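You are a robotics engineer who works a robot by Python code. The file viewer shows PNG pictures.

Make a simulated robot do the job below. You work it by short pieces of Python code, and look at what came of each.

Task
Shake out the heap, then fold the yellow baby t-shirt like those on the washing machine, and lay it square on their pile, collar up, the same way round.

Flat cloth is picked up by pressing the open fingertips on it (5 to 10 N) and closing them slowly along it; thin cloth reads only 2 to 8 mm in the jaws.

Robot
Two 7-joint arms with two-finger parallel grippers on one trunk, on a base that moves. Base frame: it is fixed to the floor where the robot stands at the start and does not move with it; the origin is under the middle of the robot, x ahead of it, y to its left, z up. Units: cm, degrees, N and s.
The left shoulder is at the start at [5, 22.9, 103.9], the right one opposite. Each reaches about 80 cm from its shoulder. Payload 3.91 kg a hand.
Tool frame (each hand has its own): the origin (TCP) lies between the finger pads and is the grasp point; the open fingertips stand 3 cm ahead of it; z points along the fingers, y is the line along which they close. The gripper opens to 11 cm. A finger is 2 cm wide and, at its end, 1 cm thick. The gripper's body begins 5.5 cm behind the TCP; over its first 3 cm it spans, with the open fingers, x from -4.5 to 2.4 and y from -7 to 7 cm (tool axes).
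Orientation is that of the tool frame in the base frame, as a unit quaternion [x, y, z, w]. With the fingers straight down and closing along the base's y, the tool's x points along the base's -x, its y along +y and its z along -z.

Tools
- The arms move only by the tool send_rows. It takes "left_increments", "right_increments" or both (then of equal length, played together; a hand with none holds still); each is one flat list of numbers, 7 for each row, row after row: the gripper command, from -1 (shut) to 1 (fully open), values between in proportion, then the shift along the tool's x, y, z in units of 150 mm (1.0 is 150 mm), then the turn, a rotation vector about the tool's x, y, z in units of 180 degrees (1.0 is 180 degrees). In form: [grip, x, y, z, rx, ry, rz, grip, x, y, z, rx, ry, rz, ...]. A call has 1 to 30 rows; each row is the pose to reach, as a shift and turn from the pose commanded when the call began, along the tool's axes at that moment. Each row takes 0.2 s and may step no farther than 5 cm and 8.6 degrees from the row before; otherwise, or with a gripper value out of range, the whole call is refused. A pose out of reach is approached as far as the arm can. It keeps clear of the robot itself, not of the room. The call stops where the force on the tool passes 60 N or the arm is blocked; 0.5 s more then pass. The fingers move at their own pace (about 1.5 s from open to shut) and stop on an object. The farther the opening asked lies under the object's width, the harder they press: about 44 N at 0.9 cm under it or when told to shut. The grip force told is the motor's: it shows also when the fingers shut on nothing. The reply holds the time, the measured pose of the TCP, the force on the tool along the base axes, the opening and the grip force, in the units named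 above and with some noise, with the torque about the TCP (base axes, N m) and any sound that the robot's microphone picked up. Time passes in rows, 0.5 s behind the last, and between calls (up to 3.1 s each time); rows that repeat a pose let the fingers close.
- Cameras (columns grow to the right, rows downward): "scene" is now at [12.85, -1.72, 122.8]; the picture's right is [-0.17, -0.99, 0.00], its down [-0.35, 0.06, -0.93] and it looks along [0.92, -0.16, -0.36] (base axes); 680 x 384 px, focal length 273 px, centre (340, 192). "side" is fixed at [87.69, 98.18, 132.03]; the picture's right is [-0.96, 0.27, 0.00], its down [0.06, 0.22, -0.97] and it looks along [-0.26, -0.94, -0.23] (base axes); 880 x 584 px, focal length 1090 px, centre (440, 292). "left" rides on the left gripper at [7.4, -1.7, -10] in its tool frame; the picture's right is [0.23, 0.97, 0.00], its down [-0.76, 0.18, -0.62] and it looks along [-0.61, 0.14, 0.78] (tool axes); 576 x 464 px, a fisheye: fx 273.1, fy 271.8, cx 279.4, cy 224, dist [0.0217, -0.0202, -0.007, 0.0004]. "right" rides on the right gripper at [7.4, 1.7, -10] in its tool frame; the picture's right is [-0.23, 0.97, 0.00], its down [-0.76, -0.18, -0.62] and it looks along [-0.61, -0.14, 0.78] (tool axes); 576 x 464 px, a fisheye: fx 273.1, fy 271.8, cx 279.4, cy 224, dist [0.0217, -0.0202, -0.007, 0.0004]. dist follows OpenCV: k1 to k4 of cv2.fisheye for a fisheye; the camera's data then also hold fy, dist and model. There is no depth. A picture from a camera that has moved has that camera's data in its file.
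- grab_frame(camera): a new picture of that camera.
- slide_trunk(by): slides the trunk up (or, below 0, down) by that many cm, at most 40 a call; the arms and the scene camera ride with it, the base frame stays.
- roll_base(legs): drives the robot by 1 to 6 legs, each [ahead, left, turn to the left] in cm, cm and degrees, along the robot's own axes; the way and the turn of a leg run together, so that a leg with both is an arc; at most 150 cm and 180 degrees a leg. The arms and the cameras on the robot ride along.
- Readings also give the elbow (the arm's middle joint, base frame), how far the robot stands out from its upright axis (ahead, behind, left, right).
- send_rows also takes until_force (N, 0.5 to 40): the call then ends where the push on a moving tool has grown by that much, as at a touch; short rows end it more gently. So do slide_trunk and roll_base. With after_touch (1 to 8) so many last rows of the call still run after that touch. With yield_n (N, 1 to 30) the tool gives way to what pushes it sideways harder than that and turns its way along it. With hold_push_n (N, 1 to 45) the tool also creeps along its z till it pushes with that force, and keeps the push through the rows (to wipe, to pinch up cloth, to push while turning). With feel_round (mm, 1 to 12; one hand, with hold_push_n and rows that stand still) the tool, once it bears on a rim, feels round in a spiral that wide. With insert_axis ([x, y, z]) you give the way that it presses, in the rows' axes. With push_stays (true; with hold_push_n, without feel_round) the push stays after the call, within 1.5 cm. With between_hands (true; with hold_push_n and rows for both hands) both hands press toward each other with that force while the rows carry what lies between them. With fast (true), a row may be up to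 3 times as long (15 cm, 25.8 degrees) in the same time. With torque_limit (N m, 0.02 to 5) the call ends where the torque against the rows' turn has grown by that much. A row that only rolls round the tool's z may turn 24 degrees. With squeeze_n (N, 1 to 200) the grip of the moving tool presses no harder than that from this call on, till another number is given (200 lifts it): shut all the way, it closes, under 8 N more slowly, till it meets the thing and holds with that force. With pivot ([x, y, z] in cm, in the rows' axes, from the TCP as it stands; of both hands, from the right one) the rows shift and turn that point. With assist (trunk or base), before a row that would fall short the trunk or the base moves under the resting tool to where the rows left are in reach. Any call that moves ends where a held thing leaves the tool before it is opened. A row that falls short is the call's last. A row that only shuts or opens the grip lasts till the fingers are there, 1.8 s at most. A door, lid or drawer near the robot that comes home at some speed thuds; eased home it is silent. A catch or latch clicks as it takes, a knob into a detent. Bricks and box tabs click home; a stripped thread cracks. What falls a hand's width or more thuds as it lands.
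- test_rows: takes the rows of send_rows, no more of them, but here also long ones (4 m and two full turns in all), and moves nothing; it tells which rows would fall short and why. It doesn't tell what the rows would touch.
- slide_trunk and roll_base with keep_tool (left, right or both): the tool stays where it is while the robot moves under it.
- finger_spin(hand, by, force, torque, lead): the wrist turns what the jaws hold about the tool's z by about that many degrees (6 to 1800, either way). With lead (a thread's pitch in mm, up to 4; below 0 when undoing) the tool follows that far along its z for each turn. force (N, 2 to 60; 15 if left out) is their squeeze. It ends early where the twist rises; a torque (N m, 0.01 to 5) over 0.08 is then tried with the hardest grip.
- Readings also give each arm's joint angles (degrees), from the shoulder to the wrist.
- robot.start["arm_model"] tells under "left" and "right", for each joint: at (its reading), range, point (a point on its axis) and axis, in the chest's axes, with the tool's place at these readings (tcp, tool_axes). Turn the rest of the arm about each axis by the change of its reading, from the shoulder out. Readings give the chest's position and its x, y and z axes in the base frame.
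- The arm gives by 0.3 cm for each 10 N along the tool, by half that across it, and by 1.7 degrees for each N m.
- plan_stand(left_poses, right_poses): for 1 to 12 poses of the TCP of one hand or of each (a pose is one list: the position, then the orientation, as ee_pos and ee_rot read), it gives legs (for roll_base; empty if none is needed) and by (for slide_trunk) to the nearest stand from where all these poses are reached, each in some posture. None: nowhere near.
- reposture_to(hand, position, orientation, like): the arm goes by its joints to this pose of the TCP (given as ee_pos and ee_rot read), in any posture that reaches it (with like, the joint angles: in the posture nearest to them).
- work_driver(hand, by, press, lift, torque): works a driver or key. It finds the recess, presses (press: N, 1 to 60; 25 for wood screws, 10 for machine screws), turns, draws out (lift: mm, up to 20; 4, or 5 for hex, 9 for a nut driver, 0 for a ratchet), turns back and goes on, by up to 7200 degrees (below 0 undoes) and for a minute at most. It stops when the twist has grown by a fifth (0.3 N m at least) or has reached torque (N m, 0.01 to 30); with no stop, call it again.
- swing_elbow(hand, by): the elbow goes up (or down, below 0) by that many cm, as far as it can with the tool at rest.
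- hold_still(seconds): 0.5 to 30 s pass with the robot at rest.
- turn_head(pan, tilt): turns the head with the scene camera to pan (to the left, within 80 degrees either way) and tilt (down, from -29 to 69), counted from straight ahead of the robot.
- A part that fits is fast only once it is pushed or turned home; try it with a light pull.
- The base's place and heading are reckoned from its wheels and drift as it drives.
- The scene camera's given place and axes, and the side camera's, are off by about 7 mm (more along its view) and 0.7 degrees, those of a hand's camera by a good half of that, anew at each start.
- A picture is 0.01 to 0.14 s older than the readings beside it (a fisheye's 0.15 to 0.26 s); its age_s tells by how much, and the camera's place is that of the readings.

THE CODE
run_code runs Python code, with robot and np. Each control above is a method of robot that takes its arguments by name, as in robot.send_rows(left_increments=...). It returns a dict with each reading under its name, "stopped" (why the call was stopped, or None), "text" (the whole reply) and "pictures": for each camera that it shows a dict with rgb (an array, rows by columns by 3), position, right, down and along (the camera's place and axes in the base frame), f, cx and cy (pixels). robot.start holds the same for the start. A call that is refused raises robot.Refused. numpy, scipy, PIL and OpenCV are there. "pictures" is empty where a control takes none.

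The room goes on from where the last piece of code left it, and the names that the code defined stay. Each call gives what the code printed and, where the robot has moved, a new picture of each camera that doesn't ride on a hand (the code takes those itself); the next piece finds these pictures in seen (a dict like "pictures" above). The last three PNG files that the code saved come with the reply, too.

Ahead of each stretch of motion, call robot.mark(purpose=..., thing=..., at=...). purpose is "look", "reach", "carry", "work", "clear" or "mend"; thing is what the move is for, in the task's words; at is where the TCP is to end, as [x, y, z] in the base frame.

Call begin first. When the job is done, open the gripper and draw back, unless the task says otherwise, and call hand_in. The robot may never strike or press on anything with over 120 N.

Request:
begin()

```text
The code runs in /workdir/runs/start0.
clock: 0.0
left_ee_pos: [34.75, 5.05, 121.15]
left_ee_rot: [0.002, 1.0, -0.001, 0.003]
left_ft_force: [0.0, 0.0, 0.0]
left_ft_torque: [0.0, 0.0, 0.0]
left_gripper_width: 11.0
left_grip_force: 0.0
left_joint angles: [153.5, 15.0, -109.6, 77.4, 148.8, -104.5, 59.0]
left_elbow: [19.19, 29.1, 130.79]
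right_ee_pos: [38.83, -23.07, 110.69]
right_ee_rot: [-0.002, 1.0, 0.001, 0.0]
right_ft_force: [0.0, 0.0, 0.0]
right_ft_torque: [0.0, 0.0, 0.0]
right_gripper_width: 11.0
right_grip_force: 0.0
right_joint angles: [150.0, 44.5, -120.9, 99.2, -48.5, 99.3, -133.6]
right_elbow: [17.49, -43.41, 123.62]
trunk travel left (down, up): [-25.9, 24.4]
robot x, y, heading: [0.43, -0.01, 0.1]
stands out: [44.0, 30.0, 36.0, 50.0]
chest position: [-0.01, 0.01, 103.87]
chest axes: [[1.0, 0.0, 0.0], [0.0, 1.0, 0.0], [0.0, 0.0, 1.0]]
head pan, tilt: [-9.8, 21.1]
at 0 s; pictures: scene, side
```

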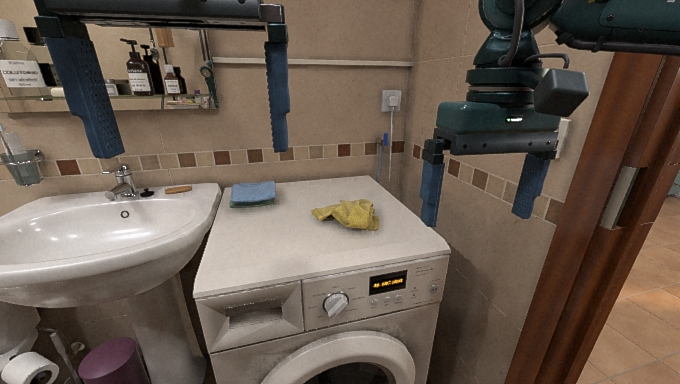

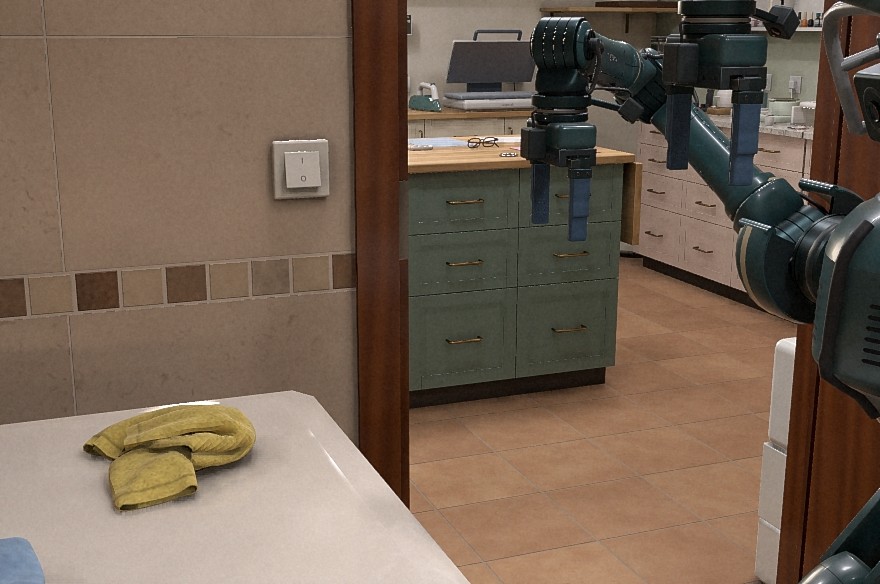

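```python
import numpy as np, cv2
from PIL import Image
print(robot.start.keys())
P=robot.start['pictures']
for k,v in P.items(): print(k,{a:(b if a!='rgb' else b.shape) for a,b in v.items()})
print(robot.start['arm_model'])
def crop(p,box,s,name):
    im=Image.fromarray(p['rgb']).crop(box)
    im=im.resize((im.width*s,im.height*s),Image.BICUBIC); im.save(name)
crop(P['scene'],(180,150,470,310),4,'a.png')
L=robot.grab_frame(camera='left'); R=robot.grab_frame(camera='right')
print(L.keys())
l=L['pictures']['left']; r=R['pictures']['right']
print({a:(b if a!='rgb' else b.shape) for a,b in l.items()})
Image.fromarray(np.hstack([l['rgb'],r['rgb']])).save('b.png')
crop(P['side'],(0,360,440,584),3,'c.png')
```

```text
dict_keys(['stopped', 'text', 'clock', 'left_ee_pos', 'left_ee_rot', 'left_ft_force', 'left_ft_torque', 'left_gripper_width', 'left_grip_force', 'left_joint angles', 'left_elbow', 'right_ee_pos', 'right_ee_rot', 'right_ft_force', 'right_ft_torque', 'right_gripper_width', 'right_grip_force', 'right_joint angles', 'right_elbow', 'trunk travel left (down, up)', 'robot x, y, heading', 'stands out', 'chest position', 'chest axes', 'head pan, tilt', 'pictures', 'arm_model'])
scene {'position': array([ 12.85,  -1.72, 122.8 ]), 'right': array([-0.1711, -0.9853,  0.    ]), 'down': array([-0.355 ,  0.0616, -0.9328]), 'along': array([ 0.9191, -0.1596, -0.3603]), 'f': 272.7, 'cx': 340.0, 'cy': 192.0, 'age_s': 0.032, 'rgb': (384, 680, 3)}
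right {'position': array([ 31.48, -21.34, 120.69]), 'right': array([2.240e-01, 9.746e-01, 2.000e-04]), 'down': array([ 0.7626, -0.1754,  0.6226]), 'along': array([ 0.6068, -0.1393, -0.7825]), 'f': 273.1, 'cx': 279.4, 'cy': 224.0, 'fy': 271.8, 'dist': array([ 0.0217, -0.0202, -0.007 ,  0.0004]), 'model': 'fisheye', 'age_s': 0.249, 'rgb': (464, 576, 3)}
left {'position': array([ 27.32,   3.4 , 131.21]), 'right': array([-0.223 ,  0.9748, -0.0047]), 'down': array([0.7586, 0.1766, 0.6272]), 'along': array([ 0.6122,  0.1363, -0.7789]), 'f': 273.1, 'cx': 279.4, 'cy': 224.0, 'fy': 271.8, 'dist': array([ 0.0217, -0.0202, -0.007 ,  0.0004]), 'model': 'fisheye', 'age_s': 0.219, 'rgb': (464, 576, 3)}
side {'position': array([ 87.69,  98.18, 132.03]), 'right': array([-0.9639,  0.2662,  0.    ]), 'down': array([ 0.062 ,  0.2246, -0.9725]), 'along': array([-0.2589, -0.9374, -0.233 ]), 'f': 1089.8, 'cx': 440.0, 'cy': 292.0, 'age_s': 0.072, 'rgb': (584, 880, 3)}
{'left': {'at': [153.53, 15.04, -109.64, 77.41, 148.78, -104.53, 59.02], 'range': [[-66.0, 170.0], [-23.0, 147.0], [-147.0, 147.0], [2.0, 144.0], [-164.0, 164.0], [-115.0, 115.0], [-172.0, 172.0]], 'point': [[5.0, 16.46, 0.0], [5.0, 22.9, 0.0], [9.0, 25.31, 8.04], [19.16, 29.13, 26.94], [24.56, 22.05, 31.05], [34.64, 5.1, 36.27], [34.67, 5.08, 30.77]], 'axis': [[0.0, -1.0, 0.0], [-0.8952, 0.0, 0.4457], [-0.4304, -0.2596, -0.8645], [0.8042, 0.3245, -0.4979], [-0.4937, 0.8311, -0.2558], [-0.8592, -0.5116, -0.0037], [-0.0057, 0.0024, 1.0]], 'slides': [False, False, False, False, False, False, False], 'tcp': [34.75, 5.05, 17.27], 'tool_axes': [[-1.0, 0.0036, -0.0058], [0.0037, 1.0, -0.0024], [0.0057, -0.0024, -1.0]]}, 'right': {'at': [150.03, 44.5, -120.93, 99.24, -48.53, 99.26, -133.65], 'range': [[-66.0, 170.0], [-23.0, 147.0], [-147.0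, 147.0], [2.0, 144.0], [-164.0, 164.0], [-115.0, 115.0], [-172.0, 172.0]], 'point': [[5.0, -16.46, 0.0], [5.0, -22.9, 0.0], [8.31, -29.42, 5.75], [17.54, -43.4, 19.68], [24.99, -37.71, 22.54], [38.84, -23.1, 25.83], [38.84, -23.09, 20.33]], 'axis': [[0.0, -1.0, 0.0], [0.8663, 0.0, -0.4995], [0.3563, -0.7009, 0.6179], [-0.5631, 0.3666, 0.7406], [0.6787, 0.7164, 0.1614], [-0.7262, 0.6875, 0.0017], [-0.0009, 0.0016, -1.0]], 'slides': [False, False, False, False, False, False, False], 'tcp': [38.82, -23.07, 6.83], 'tool_axes': [[-1.0, -0.0037, 0.0009], [-0.0037, 1.0, 0.0016], [-0.0009, 0.0016, -1.0]]}}
dict_keys(['stopped', 'text', 'taken', 'pictures'])
{'position': array([ 27.32,   3.4 , 131.21]), 'right': array([-0.223 ,  0.9748, -0.0047]), 'down': array([0.7586, 0.1766, 0.6272]), 'along': array([ 0.6122,  0.1363, -0.7789]), 'f': 273.1, 'cx': 279.4, 'cy': 224.0, 'fy': 271.8, 'dist': array([ 0.0217, -0.0202, -0.007 ,  0.0004]), 'model': 'fisheye', 'age_s': 0.219, 'rgb': (464, 576, 3)}
at 0 s; pictures: a.png, b.png, c.png
```

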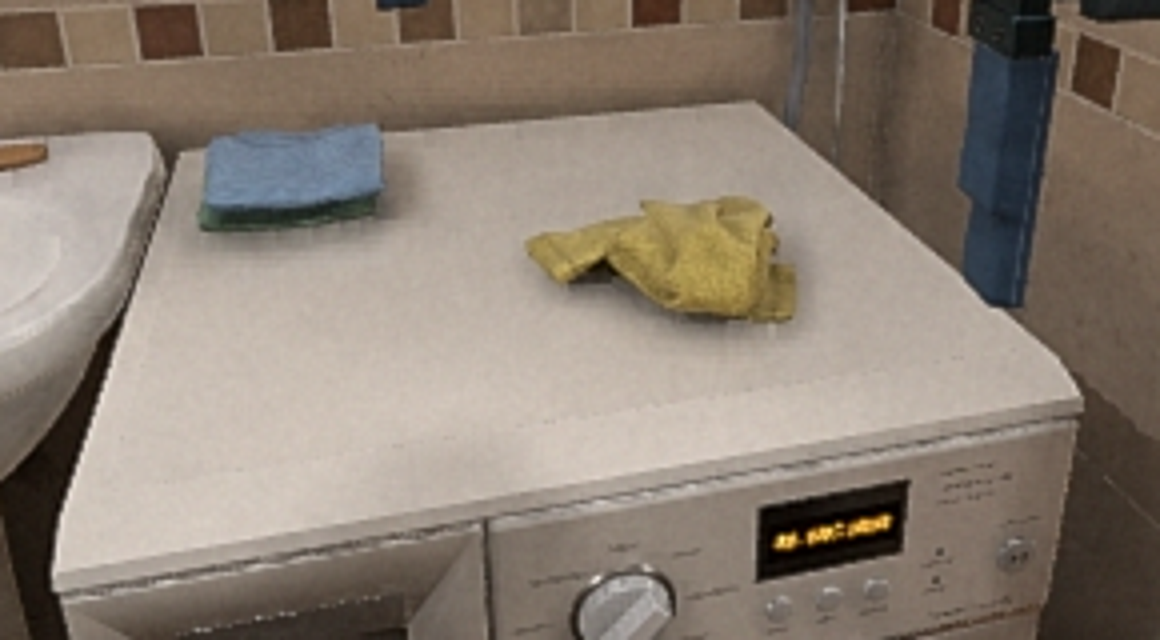

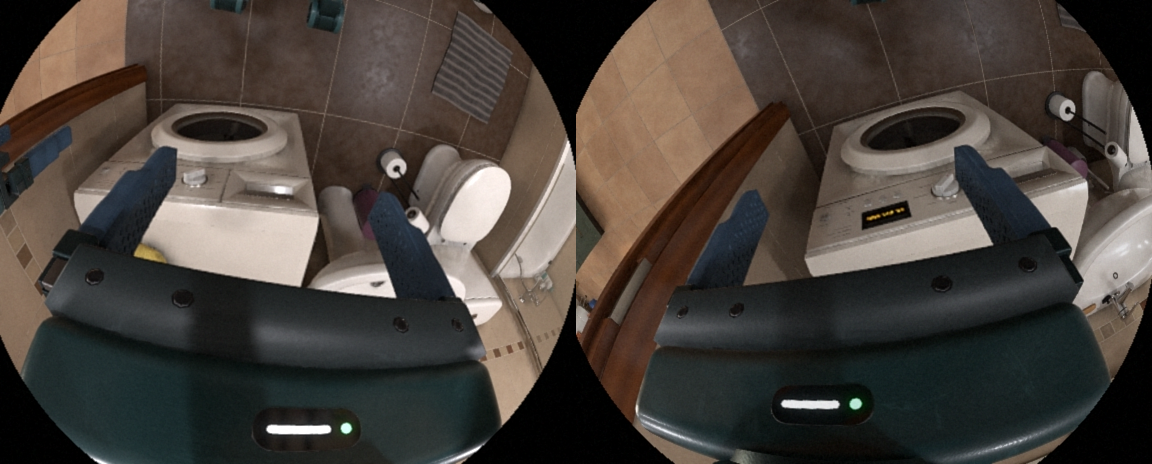

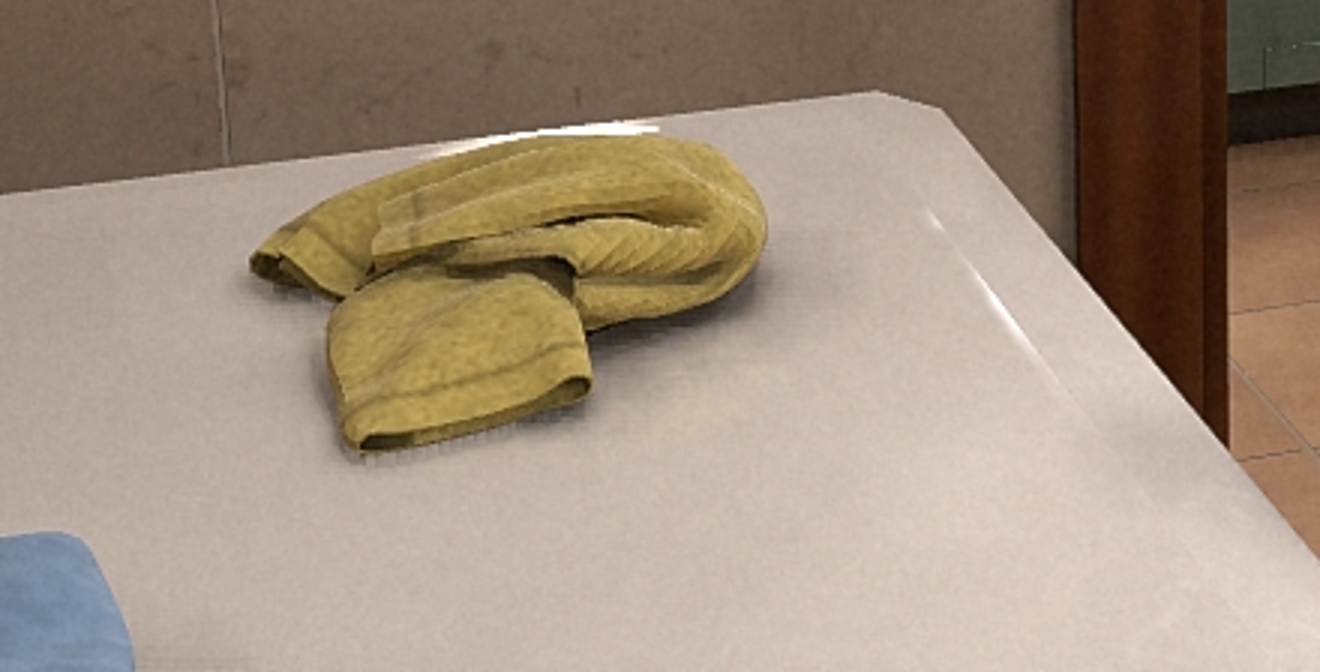

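```python
from scipy.spatial.transform import Rotation as Rot, Slerp
def ray(p,u,v):
    if p.get('model')=='fisheye':
        K=np.array([[p['f'],0,p['cx']],[0,p['fy'],p['cy']],[0,0,1.]])
        xd=(u-p['cx'])/p['f']; yd=(v-p['cy'])/p['fy']; td=np.hypot(xd,yd); t=td; k=p['dist']
        for i in range(20): t=td/(1+k[0]*t**2+k[1]*t**4+k[2]*t**6+k[3]*t**8)
        s=np.sin(t)/max(td,1e-9); d=p['right']*xd*s+p['down']*yd*s+p['along']*np.cos(t)
    else:
        d=p['right']*(u-p['cx'])/p['f']+p['down']*(v-p['cy'])/p['f']+p['along']
    return np.array(p['position'],float),d/np.linalg.norm(d)
def proj(p,X):
    X=np.asarray(X,float); D=X-p['position']; x=D@p['right']; y=D@p['down']; z=D@p['along']
    if p.get('model')=='fisheye':
        r=np.hypot(x,y); t=np.arctan2(r,z); k=p['dist']; td=t*(1+k[0]*t**2+k[1]*t**4+k[2]*t**6+k[3]*t**8)
        return np.stack([p['cx']+p['f']*td*x/np.maximum(r,1e-9),p['cy']+p['fy']*td*y/np.maximum(r,1e-9)],-1)
    return np.stack([p['cx']+p['f']*x/z,p['cy']+p['f']*y/z],-1)
def onz(p,u,v,z):
    o,d=ray(p,u,v); return o+d*(z-o[2])/d[2]
def tri(*a):
    A=np.zeros((3,3));b=np.zeros(3);rs=[]
    for p,u,v in a:
        o,d=ray(p,u,v);M=np.eye(3)-np.outer(d,d);A+=M;b+=M@o;rs.append((o,M))
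    X=np.linalg.solve(A,b); return X.round(2),[round(float(np.linalg.norm(M@(X-o))),2) for o,M in rs]
np.set_printoptions(precision=2,suppress=True)
S=P['scene'];D=P['side']
print(tri((S,450.5,250),(D,313,396.5)))
print(tri((S,444,240),(D,292,391)))
print(tri((S,180+560/4,150+282/4),(D,592/3,360+388/3)))
print(tri((S,180+528/4,150+247/4),(D,358/3,360+447/3)))
print(tri((S,450.5,250),(D,313,396.5),(l,75,192),(r,805-576,258)))
print(tri((S,194,294),(l,319,212),(r,1087-576,180)))
for z in (84,85,86):
    print(z,[onz(S,*q,z) for q in [(194,294),(450.5,250),(369,175.5),(224.5,188),(230,207),(274,204),(275,182),(232,184)]])
    print([onz(D,*q,z) for q in [(313,396.5),(292,391),(470,584),(0,424)]])
```

```text
(array([ 67.03, -39.94,  84.1 ]), [0.35, 0.35])
(array([ 69.89, -39.56,  85.31]), [0.29, 0.29])
(array([83.99, -8.17, 86.46]), [0.06, 0.06])
(array([91.64, -6.43, 85.93]), [0.13, 0.13])
(array([ 66.61, -39.86,  83.9 ]), [0.2, 0.77, 0.56, 0.53])
(array([58.98, 18.85, 84.85]), [0.55, 0.3, 0.41])
84 [array([60.88, 19.67, 84.  ]), array([ 66.62, -39.62,  84.  ]), array([130.63, -35.95,  84.  ]), array([124.43,  27.03,  84.  ]), array([104.15,  21.02,  84.  ]), array([104.2 ,   6.17,  84.  ]), array([128.61,   6.97,  84.  ]), array([129.07,  24.95,  84.  ])]
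[array([ 66.99, -41.22,  84.  ]), array([ 69.4 , -44.28,  84.  ]), array([61.53, 13.53, 84.  ]), array([106.55, -41.16,  84.  ])]
85 [array([59.64, 19.12, 85.  ]), array([ 65.23, -38.64,  85.  ]), array([127.59, -35.07,  85.  ]), array([121.55,  26.29,  85.  ]), array([101.8 ,  20.43,  85.  ]), array([101.84,   5.96,  85.  ]), array([125.63,   6.74,  85.  ]), array([126.08,  24.26,  85.  ])]
[array([ 67.42, -38.32,  85.  ]), array([ 69.78, -41.32,  85.  ]), array([62.08, 15.29, 85.  ]), array([106.16, -38.26,  85.  ])]
86 [array([58.4 , 18.57, 86.  ]), array([ 63.85, -37.67,  86.  ]), array([124.56, -34.19,  86.  ]), array([118.68,  25.55,  86.  ]), array([99.45, 19.85, 86.  ]), array([99.49,  5.76, 86.  ]), array([122.64,   6.52,  86.  ]), array([123.08,  23.57,  86.  ])]
[array([ 67.85, -35.41,  86.  ]), array([ 70.16, -38.35,  86.  ]), array([62.62, 17.05, 86.  ]), array([105.77, -35.36,  86.  ])]
at 0 s; pictures: none, as the robot has not moved
```

```python
def grab(cam,n=1):
    ps=[robot.grab_frame(camera=cam)['pictures'][cam] for i in range(n)]
    p=dict(ps[-1]); p['rgb']=np.mean([q['rgb'].astype(float) for q in ps],0).round().astype(np.uint8); return p
S=grab('scene',6); D=grab('side',4)
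crop(S,(215,170,295,220),12,'a.png')
crop(S,(300,185,395,245),12,'b.png')
crop(D,(60,385,280,525),6,'c.png')
```

```text
at 0 s; pictures: a.png, b.png, c.png
```

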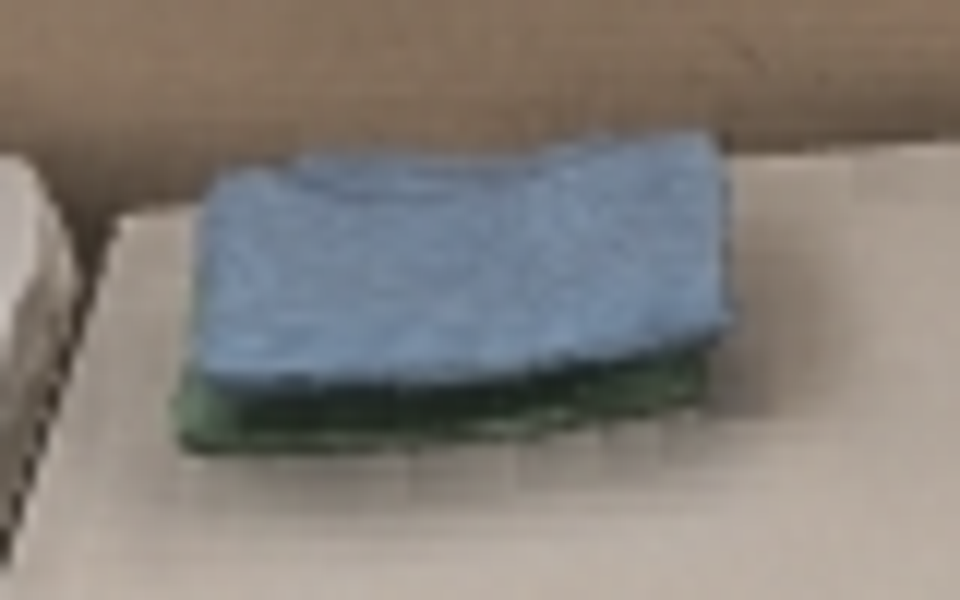

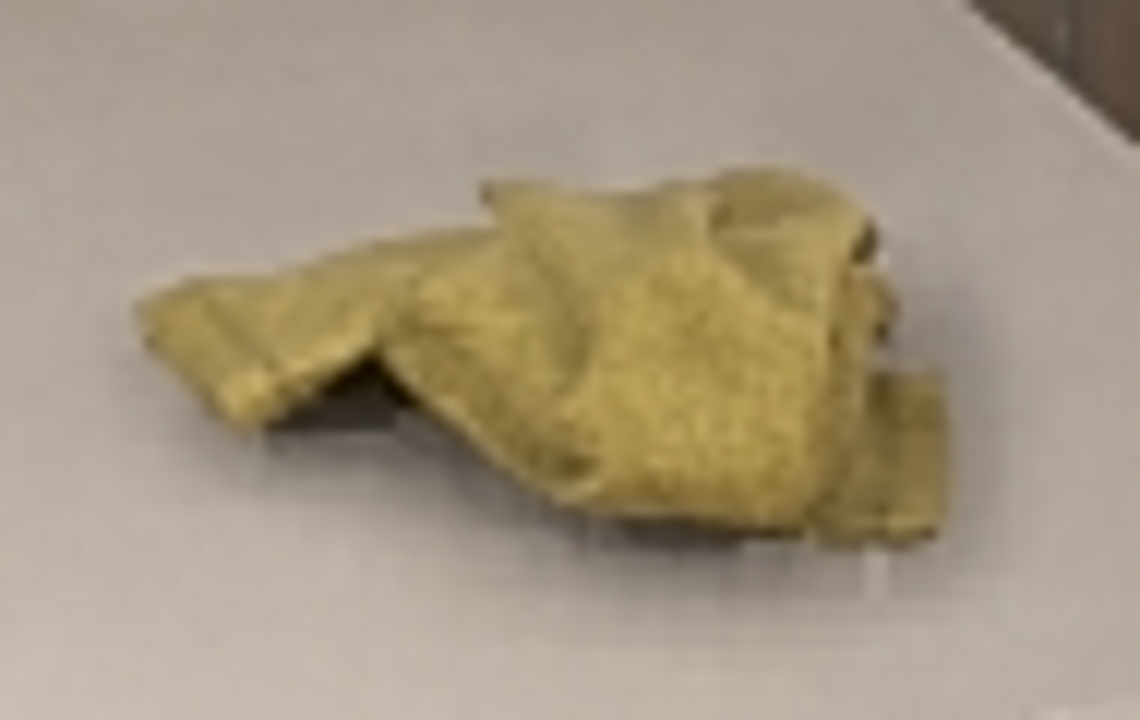

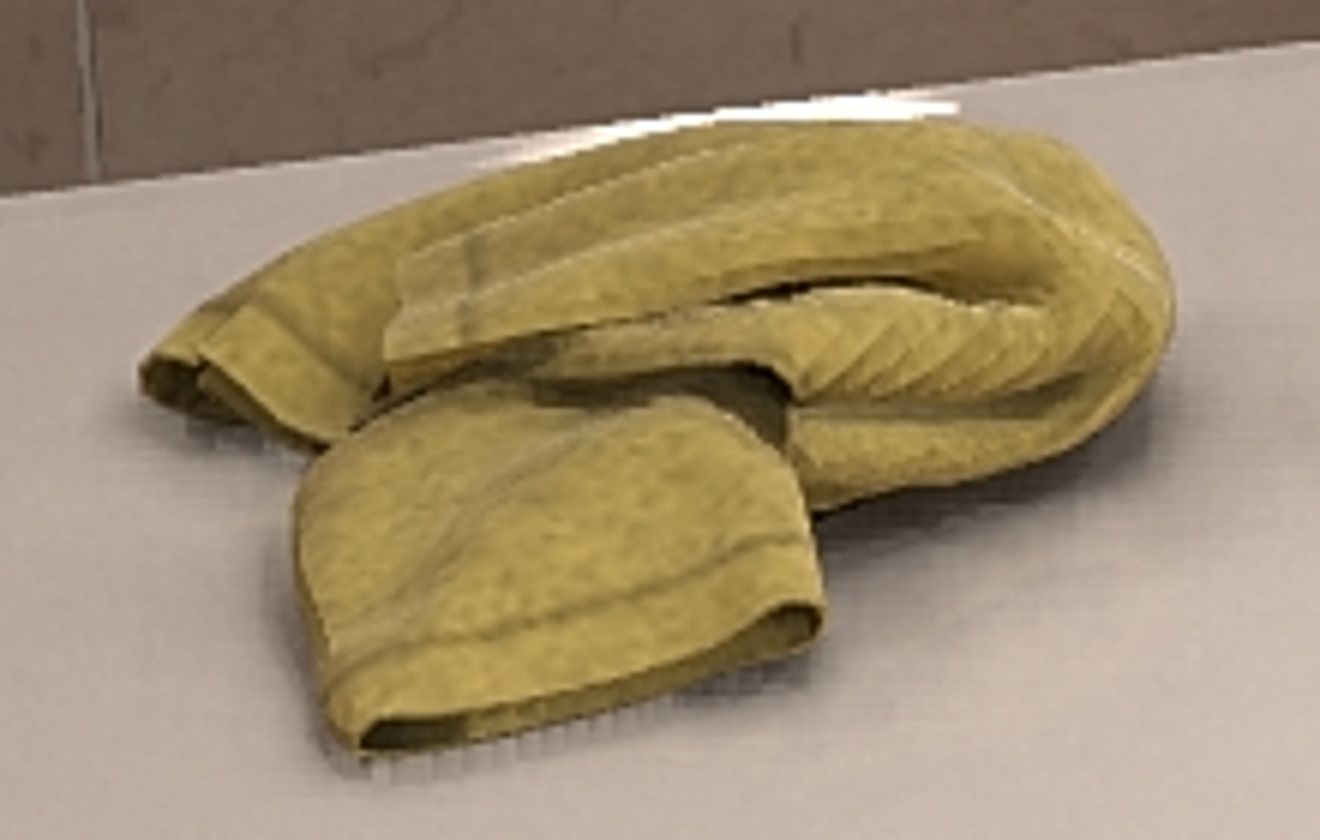

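```python
l=grab('left',3); r=grab('right',3)
crop(l,(100,0,450,240),3,'a.png')
crop(S,(400,80,680,384),3,'b.png')
for q in [(228,10),(325,32),(310,25),(340,28)]:
    print(q,onz(l,*q,0),onz(l,*q,10))
print('floor wall',[onz(l,*q,0) for q in [(146,68),(146,100),(150,120),(128,62),(126,5)]],[onz(r,*q,0) for q in [(205,103),(218,130),(185,107),(162,5)]])
print('machine foot',[onz(l,*q,0) for q in [(175,104),(297,113)]],[onz(r,*q,0) for q in [(260,125),(383,91)]])
dn=[0,1,0,0]
def Q(yaw=0,tilt=0,roll=0):
    # yaw about base z, tilt fingers forward
    return (Rot.from_euler('z',yaw,degrees=True)*Rot.from_euler('y',-tilt,degrees=True)*Rot.from_euler('z',roll,degrees=True)*Rot.from_quat(dn))
for t in (0,45,70):
    print(t,robot.plan_stand(left_poses=[[103,13,92]+list(Q(7,t).as_quat())])['text'])
print(robot.plan_stand(left_poses=[[88,-9,88]+list(Q(7,0).as_quat())],right_poses=[[80,-26,88]+list(Q(7,0).as_quat())])['text'])
```

```text
(228, 10) [ 17.73 -22.52   0.  ] [ 18.46 -20.54  10.  ]
(325, 32) [19.   21.57  0.  ] [19.63 20.18 10.  ]
(310, 25) [17.62 14.32  0.  ] [18.36 13.48 10.  ]
(340, 28) [14.99 27.53  0.  ] [15.93 25.69 10.  ]
floor wall [array([ 49.72, -58.69,   0.  ]), array([ 66.73, -57.59,   0.  ]), array([ 77.6 , -54.89,   0.  ]), array([ 46.85, -69.42,   0.  ]), array([ 15.86, -74.79,   0.  ])] [array([ 50.11, -59.64,   0.  ]), array([ 64.3, -58. ,   0. ]), array([ 48.99, -69.32,   0.  ]), array([ -0.9 , -64.39,   0.  ])]
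machine foot [array([ 67.27, -41.28,   0.  ]), array([60.98, 19.2 ,  0.  ])] [array([ 66.96, -38.49,   0.  ]), array([61.07, 19.39,  0.  ])]
0 legs: [[30.0, 30.0, 0.0], [0.0, 0.0, -90.0]]
by: 0.0
45 legs: [[22.5, 0.0, 0.0], [0.0, 0.0, -60.0]]
by: 0.0
70 legs: [[22.5, 0.0, 0.0], [0.0, 0.0, -30.0]]
by: 0.0
legs: [[30.0, -30.0, 0.0]]
by: 0.0
at 0 s; pictures: scene, side, a.png, b.png
```

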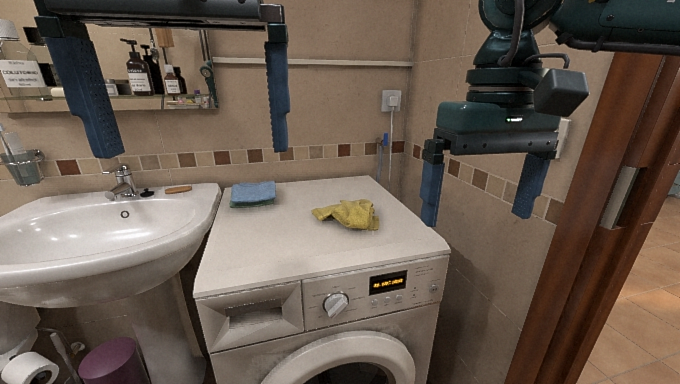

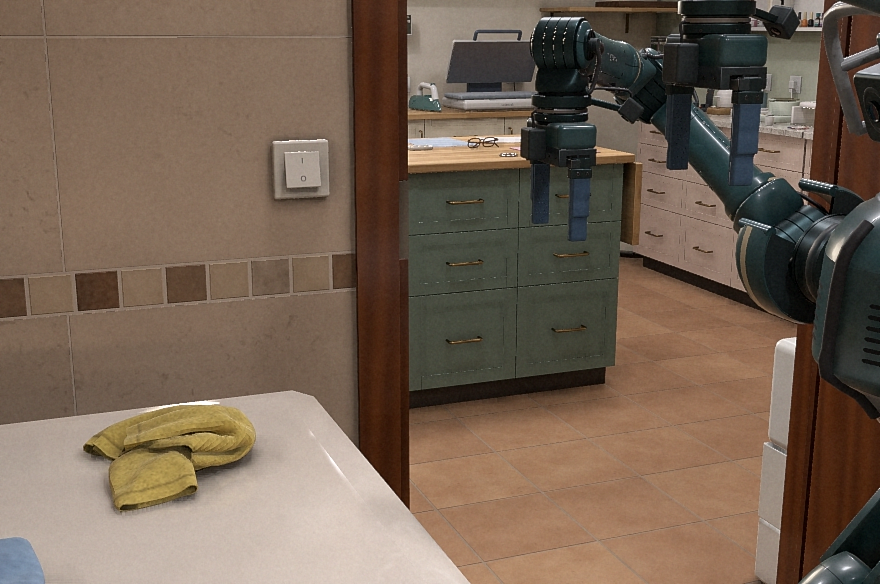

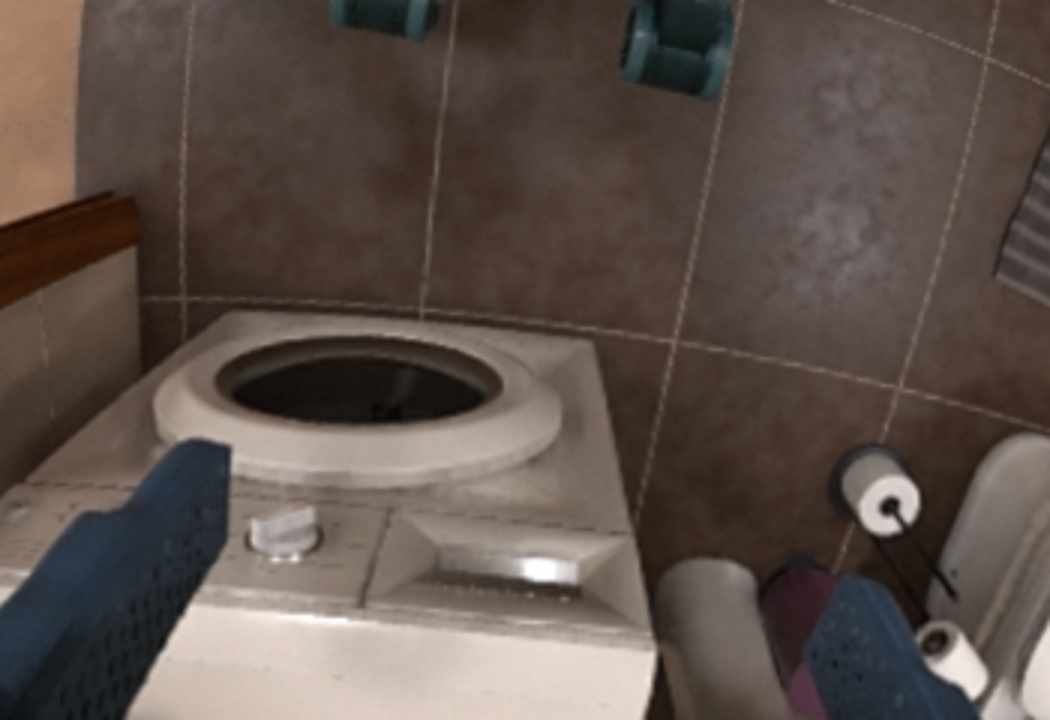

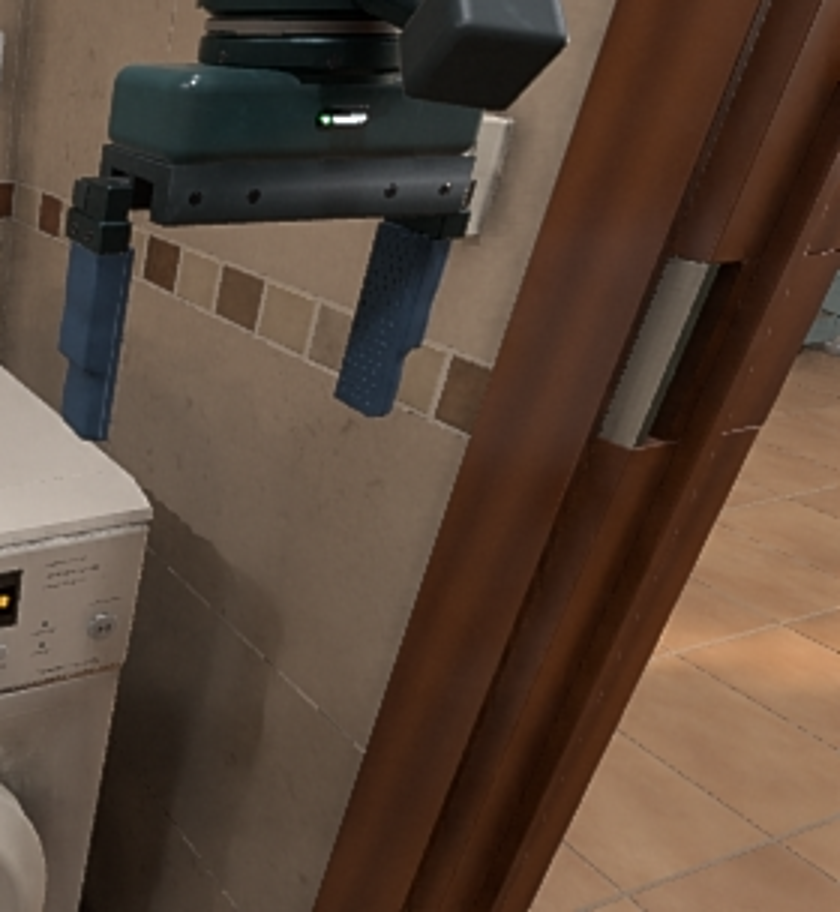

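```python
def show(o):
    print(o['text'])
robot.mark(purpose='reach',thing='yellow baby t-shirt',at=[73,-23,127])
o=robot.slide_trunk(by=16); print(o['stopped'])
o=robot.roll_base(legs=[[31.6,-6.4,6.4]]); show(o)
o=robot.turn_head(pan=-8,tilt=48); print(o['stopped'])
S=grab('scene',4)
crop(S,(170,60,510,320),4,'a.png')
```

```text
None
clock: 10.6
left_ee_pos: [61.84, 4.37, 137.1]
left_ee_rot: [-0.047, 0.999, -0.001, 0.003]
left_ft_force: [0.4, -0.3, -0.3]
left_ft_torque: [0.02, 0.05, -0.01]
left_gripper_width: 11.0
left_grip_force: 0.2
left_joint angles: [153.5, 15.1, -109.6, 77.4, 148.7, -104.6, 59.1]
left_elbow: [43.9, 26.79, 146.8]
right_ee_pos: [68.61, -23.23, 126.65]
right_ee_rot: [-0.051, 0.999, 0.001, -0.001]
right_ft_force: [0.1, 0.1, -0.3]
right_ft_torque: [-0.01, -0.01, 0.02]
right_gripper_width: 11.0
right_grip_force: 0.2
right_joint angles: [150.1, 44.5, -121.0, 99.3, -48.5, 99.3, -133.6]
right_elbow: [49.3, -45.49, 139.61]
trunk travel left (down, up): [-41.9, 8.4]
robot x, y, heading: [27.13, -3.79, 5.9]
stands out: [44.0, 30.0, 36.0, 50.0]
chest position: [27.74, -4.06, 119.86]
chest axes: [[0.9952, 0.0979, -0.0009], [-0.0979, 0.9952, 0.0003], [0.0009, -0.0002, 1.0]]
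head pan, tilt: [-9.9, 21.1]
stops so far: 1
stopped in leg 1: the robot was blocked (base on something outside, ahead, 0.24 m up); the commanded pose is now the measured one
None
at 12 s; pictures: scene, side, a.png
```

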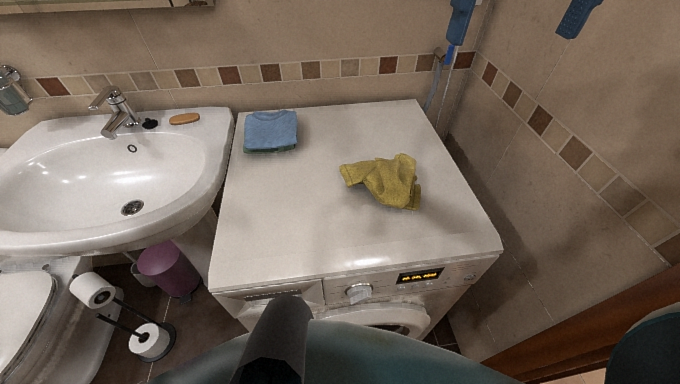

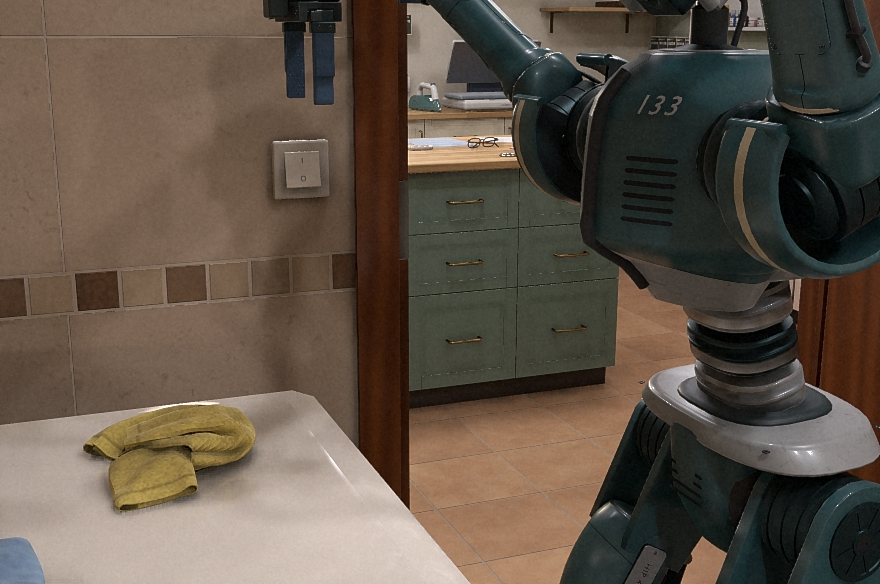

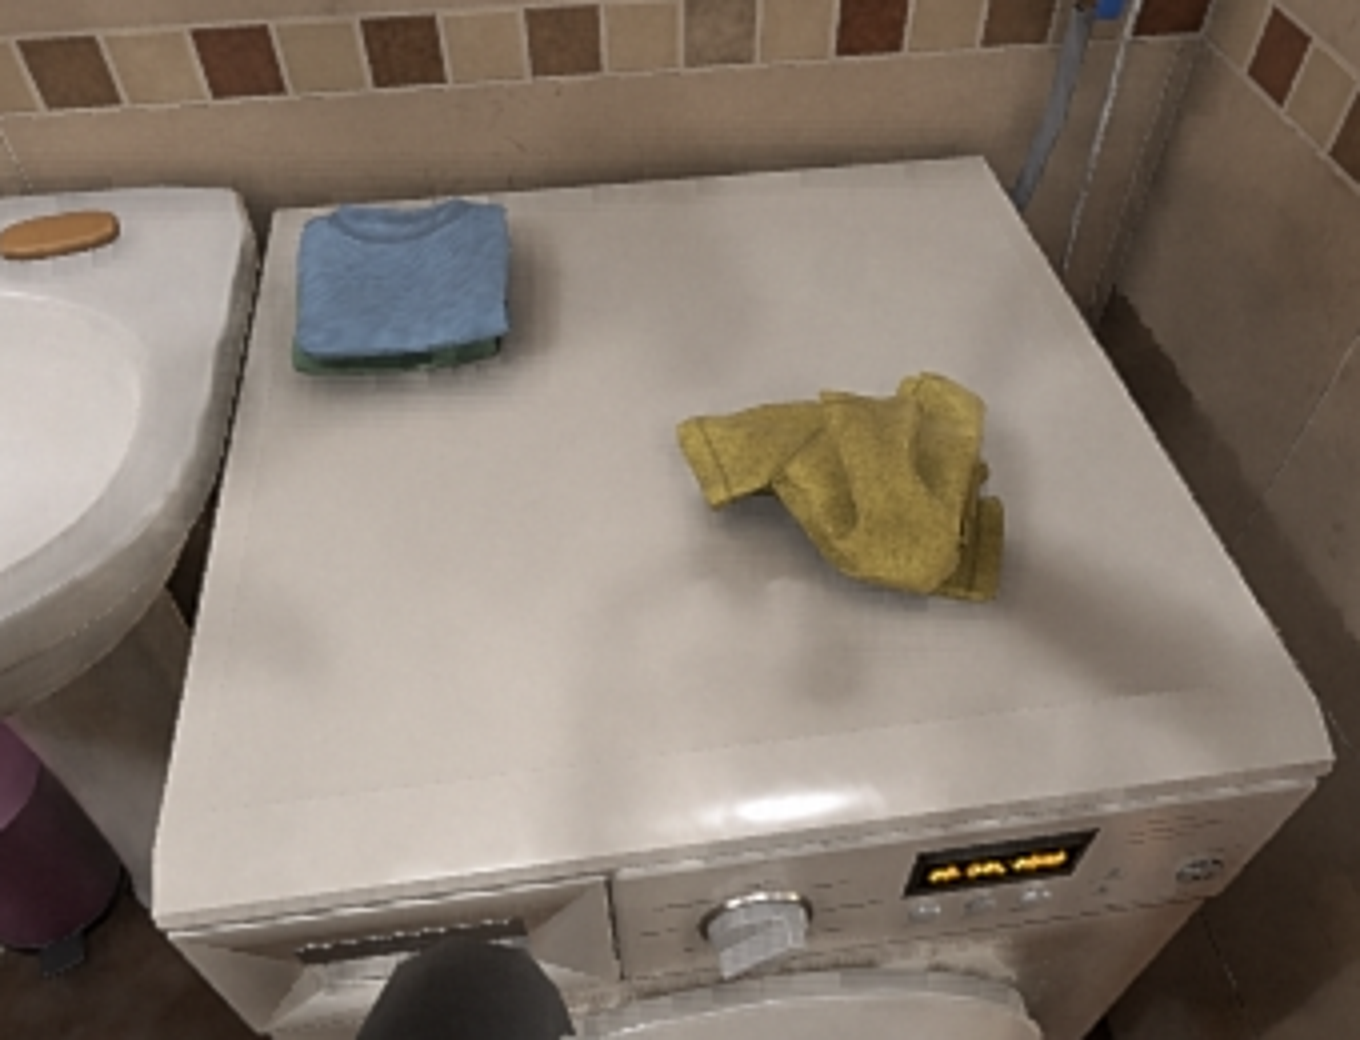

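```python
S0=P['scene']
D=grab('side',4); l=grab('left',3); r=grab('right',3)
print({a:b for a,b in S.items() if a!='rgb'})
def sc(x,y): return (170+x/4-0.375,60+y/4-0.375)
print('corners')
print(tri((S,*sc(1333,757)),(D,313,396.5)),tri((S,*sc(1320,700)),(D,292,391)))
print(tri((S,*sc(982,156)),(S0,369,175.5)),tri((S,*sc(274,210)),(S0,224.5,188)),tri((S,*sc(157,915)),(S0,194,294)))
print('sleeve',tri((S,*sc(716,505)),(D,592/3,360+388/3)),tri((S,*sc(680,432)),(D,358/3,360+447/3)))
for z in (85,85.5):
    print([onz(S,*sc(*q),z) for q in [(982,156),(274,210),(157,850),(1320,700)]])
Image.fromarray(np.hstack([l['rgb'],r['rgb']])).save('b.png')
crop(S,(330,140,435,220),12,'a.png')
crop(S,(235,100,310,160),14,'c.png')
```

```text
{'position': array([ 39.01,  -4.13, 134.36]), 'right': array([-0.04, -1.  ,  0.  ]), 'down': array([-0.74,  0.03, -0.67]), 'along': array([ 0.67, -0.03, -0.74]), 'f': 272.7, 'cx': 340.0, 'cy': 192.0, 'age_s': 0.014}
corners
(array([ 66.99, -39.46,  84.36]), [0.34, 0.34]) (array([ 69.79, -39.55,  85.37]), [0.3, 0.3])
(array([124.99, -34.11,  85.83]), [0.2, 0.2]) (array([118.87,  25.55,  85.91]), [0.05, 0.05]) (array([60.98, 19.71, 83.91]), [0.01, 0.01])
sleeve (array([83.99, -8.18, 86.49]), [0.03, 0.03]) (array([91.51, -6.39, 85.86]), [0.27, 0.27])
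[array([126.41, -34.4 ,  85.  ]), array([120.35,  26.05,  85.  ]), array([63.75, 20.07, 85.  ]), array([ 69.68, -39.58,  85.  ])]
[array([125.53, -34.1 ,  85.5 ]), array([119.53,  25.74,  85.5 ]), array([63.5 , 19.83, 85.5 ]), array([ 69.37, -39.22,  85.5 ])]
at 12 s; pictures: b.png, a.png, c.png
```

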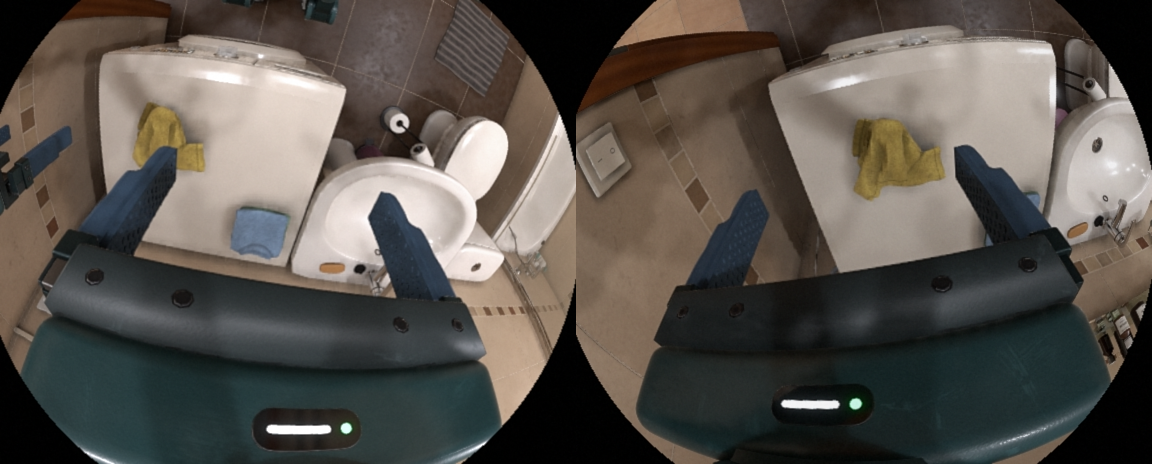

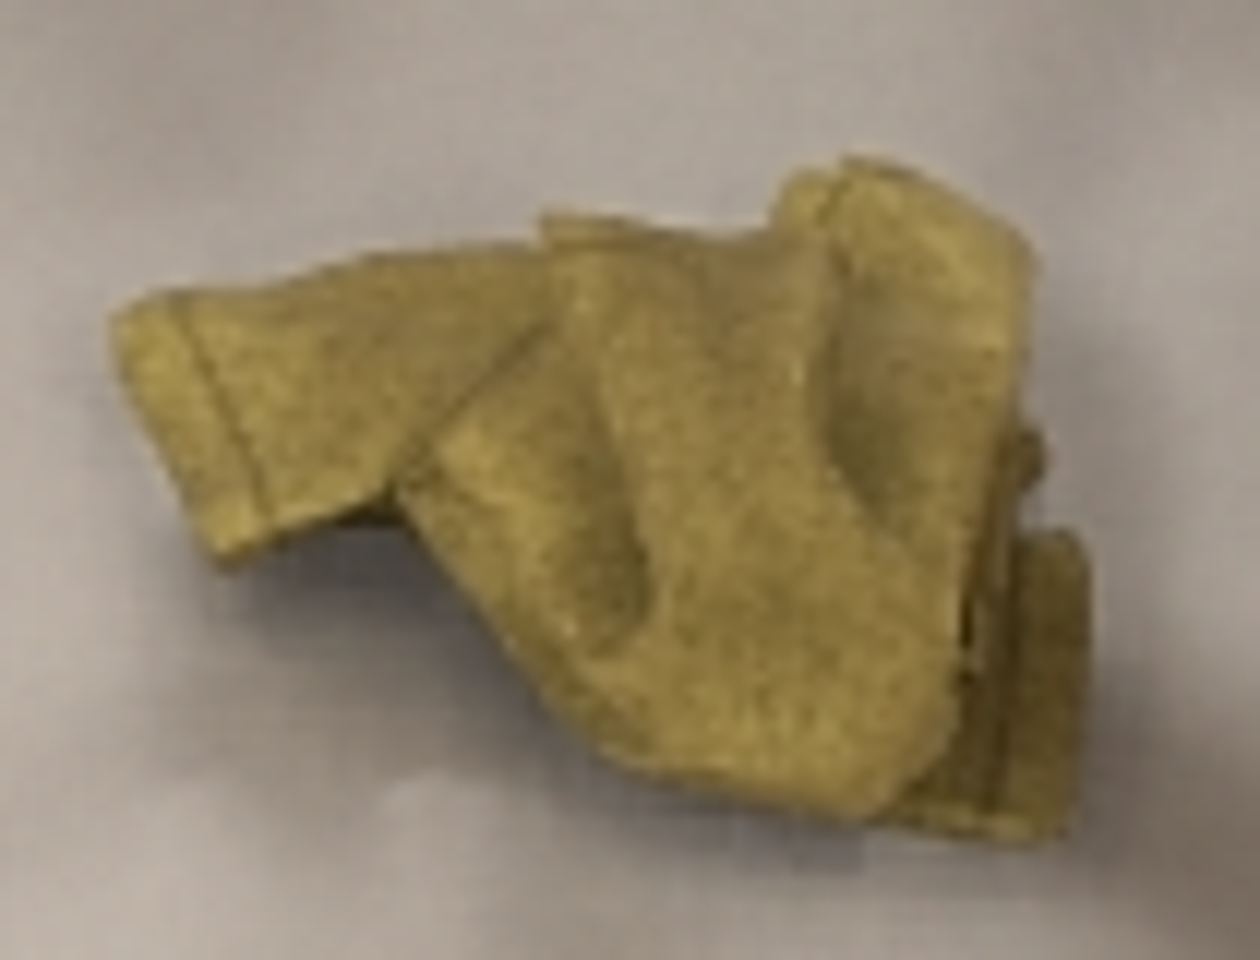

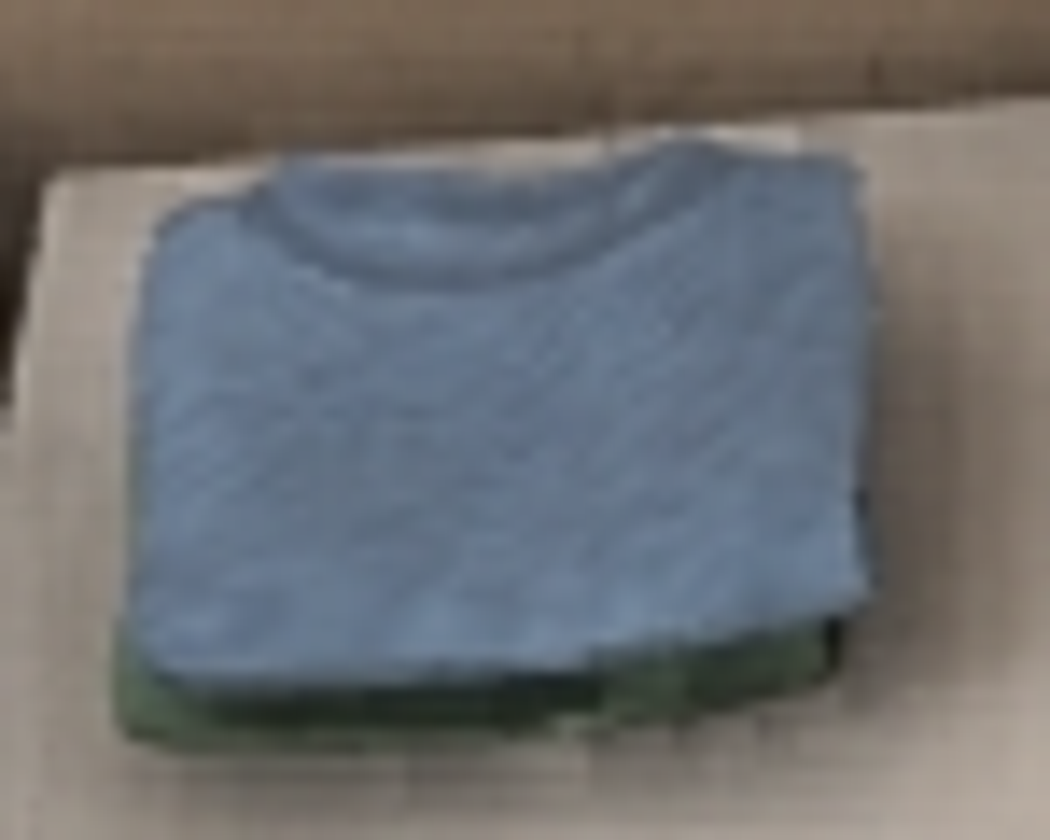

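```python
TH=np.radians(6.0); O=np.array([63.9,-10.0,0.])
RM=Rot.from_euler('z',TH)
def W(u,w,z): return O+RM.apply([u,w,z])
def M(X): return RM.inv().apply(np.asarray(X,float)-O)
ZT=85.5
from PIL import ImageDraw
def top(p,z=ZT,u=(-2,62),w=(-32,32),s=16,grid=5,gain=1.0):
    us=np.arange(u[1],u[0],-1/s); ws=np.arange(w[1],w[0],-1/s)
    U,Wg=np.meshgrid(us,ws,indexing='ij')
    X=O+RM.apply(np.stack([U.ravel(),Wg.ravel(),np.full(U.size,z)],1))
    q=proj(p,X).reshape(U.shape+(2,)).astype(np.float32)
    im=cv2.remap(p['rgb'],q[...,0]-0.5*(p.get('model')!='fisheye')*0,q[...,1],cv2.INTER_CUBIC)
    im=np.clip(im.astype(float)*gain,0,255).astype(np.uint8)
    I=Image.fromarray(im); d=ImageDraw.Draw(I,'RGBA')
    if grid:
        for a in np.arange(np.ceil(u[0]/grid)*grid,u[1],grid):
            y=(u[1]-a)*s; d.line([0,y,I.width,y],fill=(255,0,0,50)); d.text((2,y),'%g'%a,fill=(255,0,0,255))
        for a in np.arange(np.ceil(w[0]/grid)*grid,w[1],grid):
            x=(w[1]-a)*s; d.line([x,0,x,I.height],fill=(255,0,0,50)); d.text((x+2,2),'%g'%a,fill=(255,0,0,255))
    return I
def hs(*ims):
    H=max(i.height for i in ims); I=Image.new('RGB',(sum(i.width for i in ims),H)); x=0
    for i in ims: I.paste(i,(x,0)); x+=i.width
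    return I
top(S).save('a.png')
hs(top(r,86,(5,40),(-25,10),22,gain=1.2),top(l,86,(5,40),(-25,10),22,gain=1.2)).save('b.png')
hs(top(S,89,(33,62),(5,34),24,gain=1.2),top(l,89,(33,62),(5,34),24,gain=1.2)).save('c.png')
```

```text
at 12 s; pictures: a.png, b.png, c.png
```

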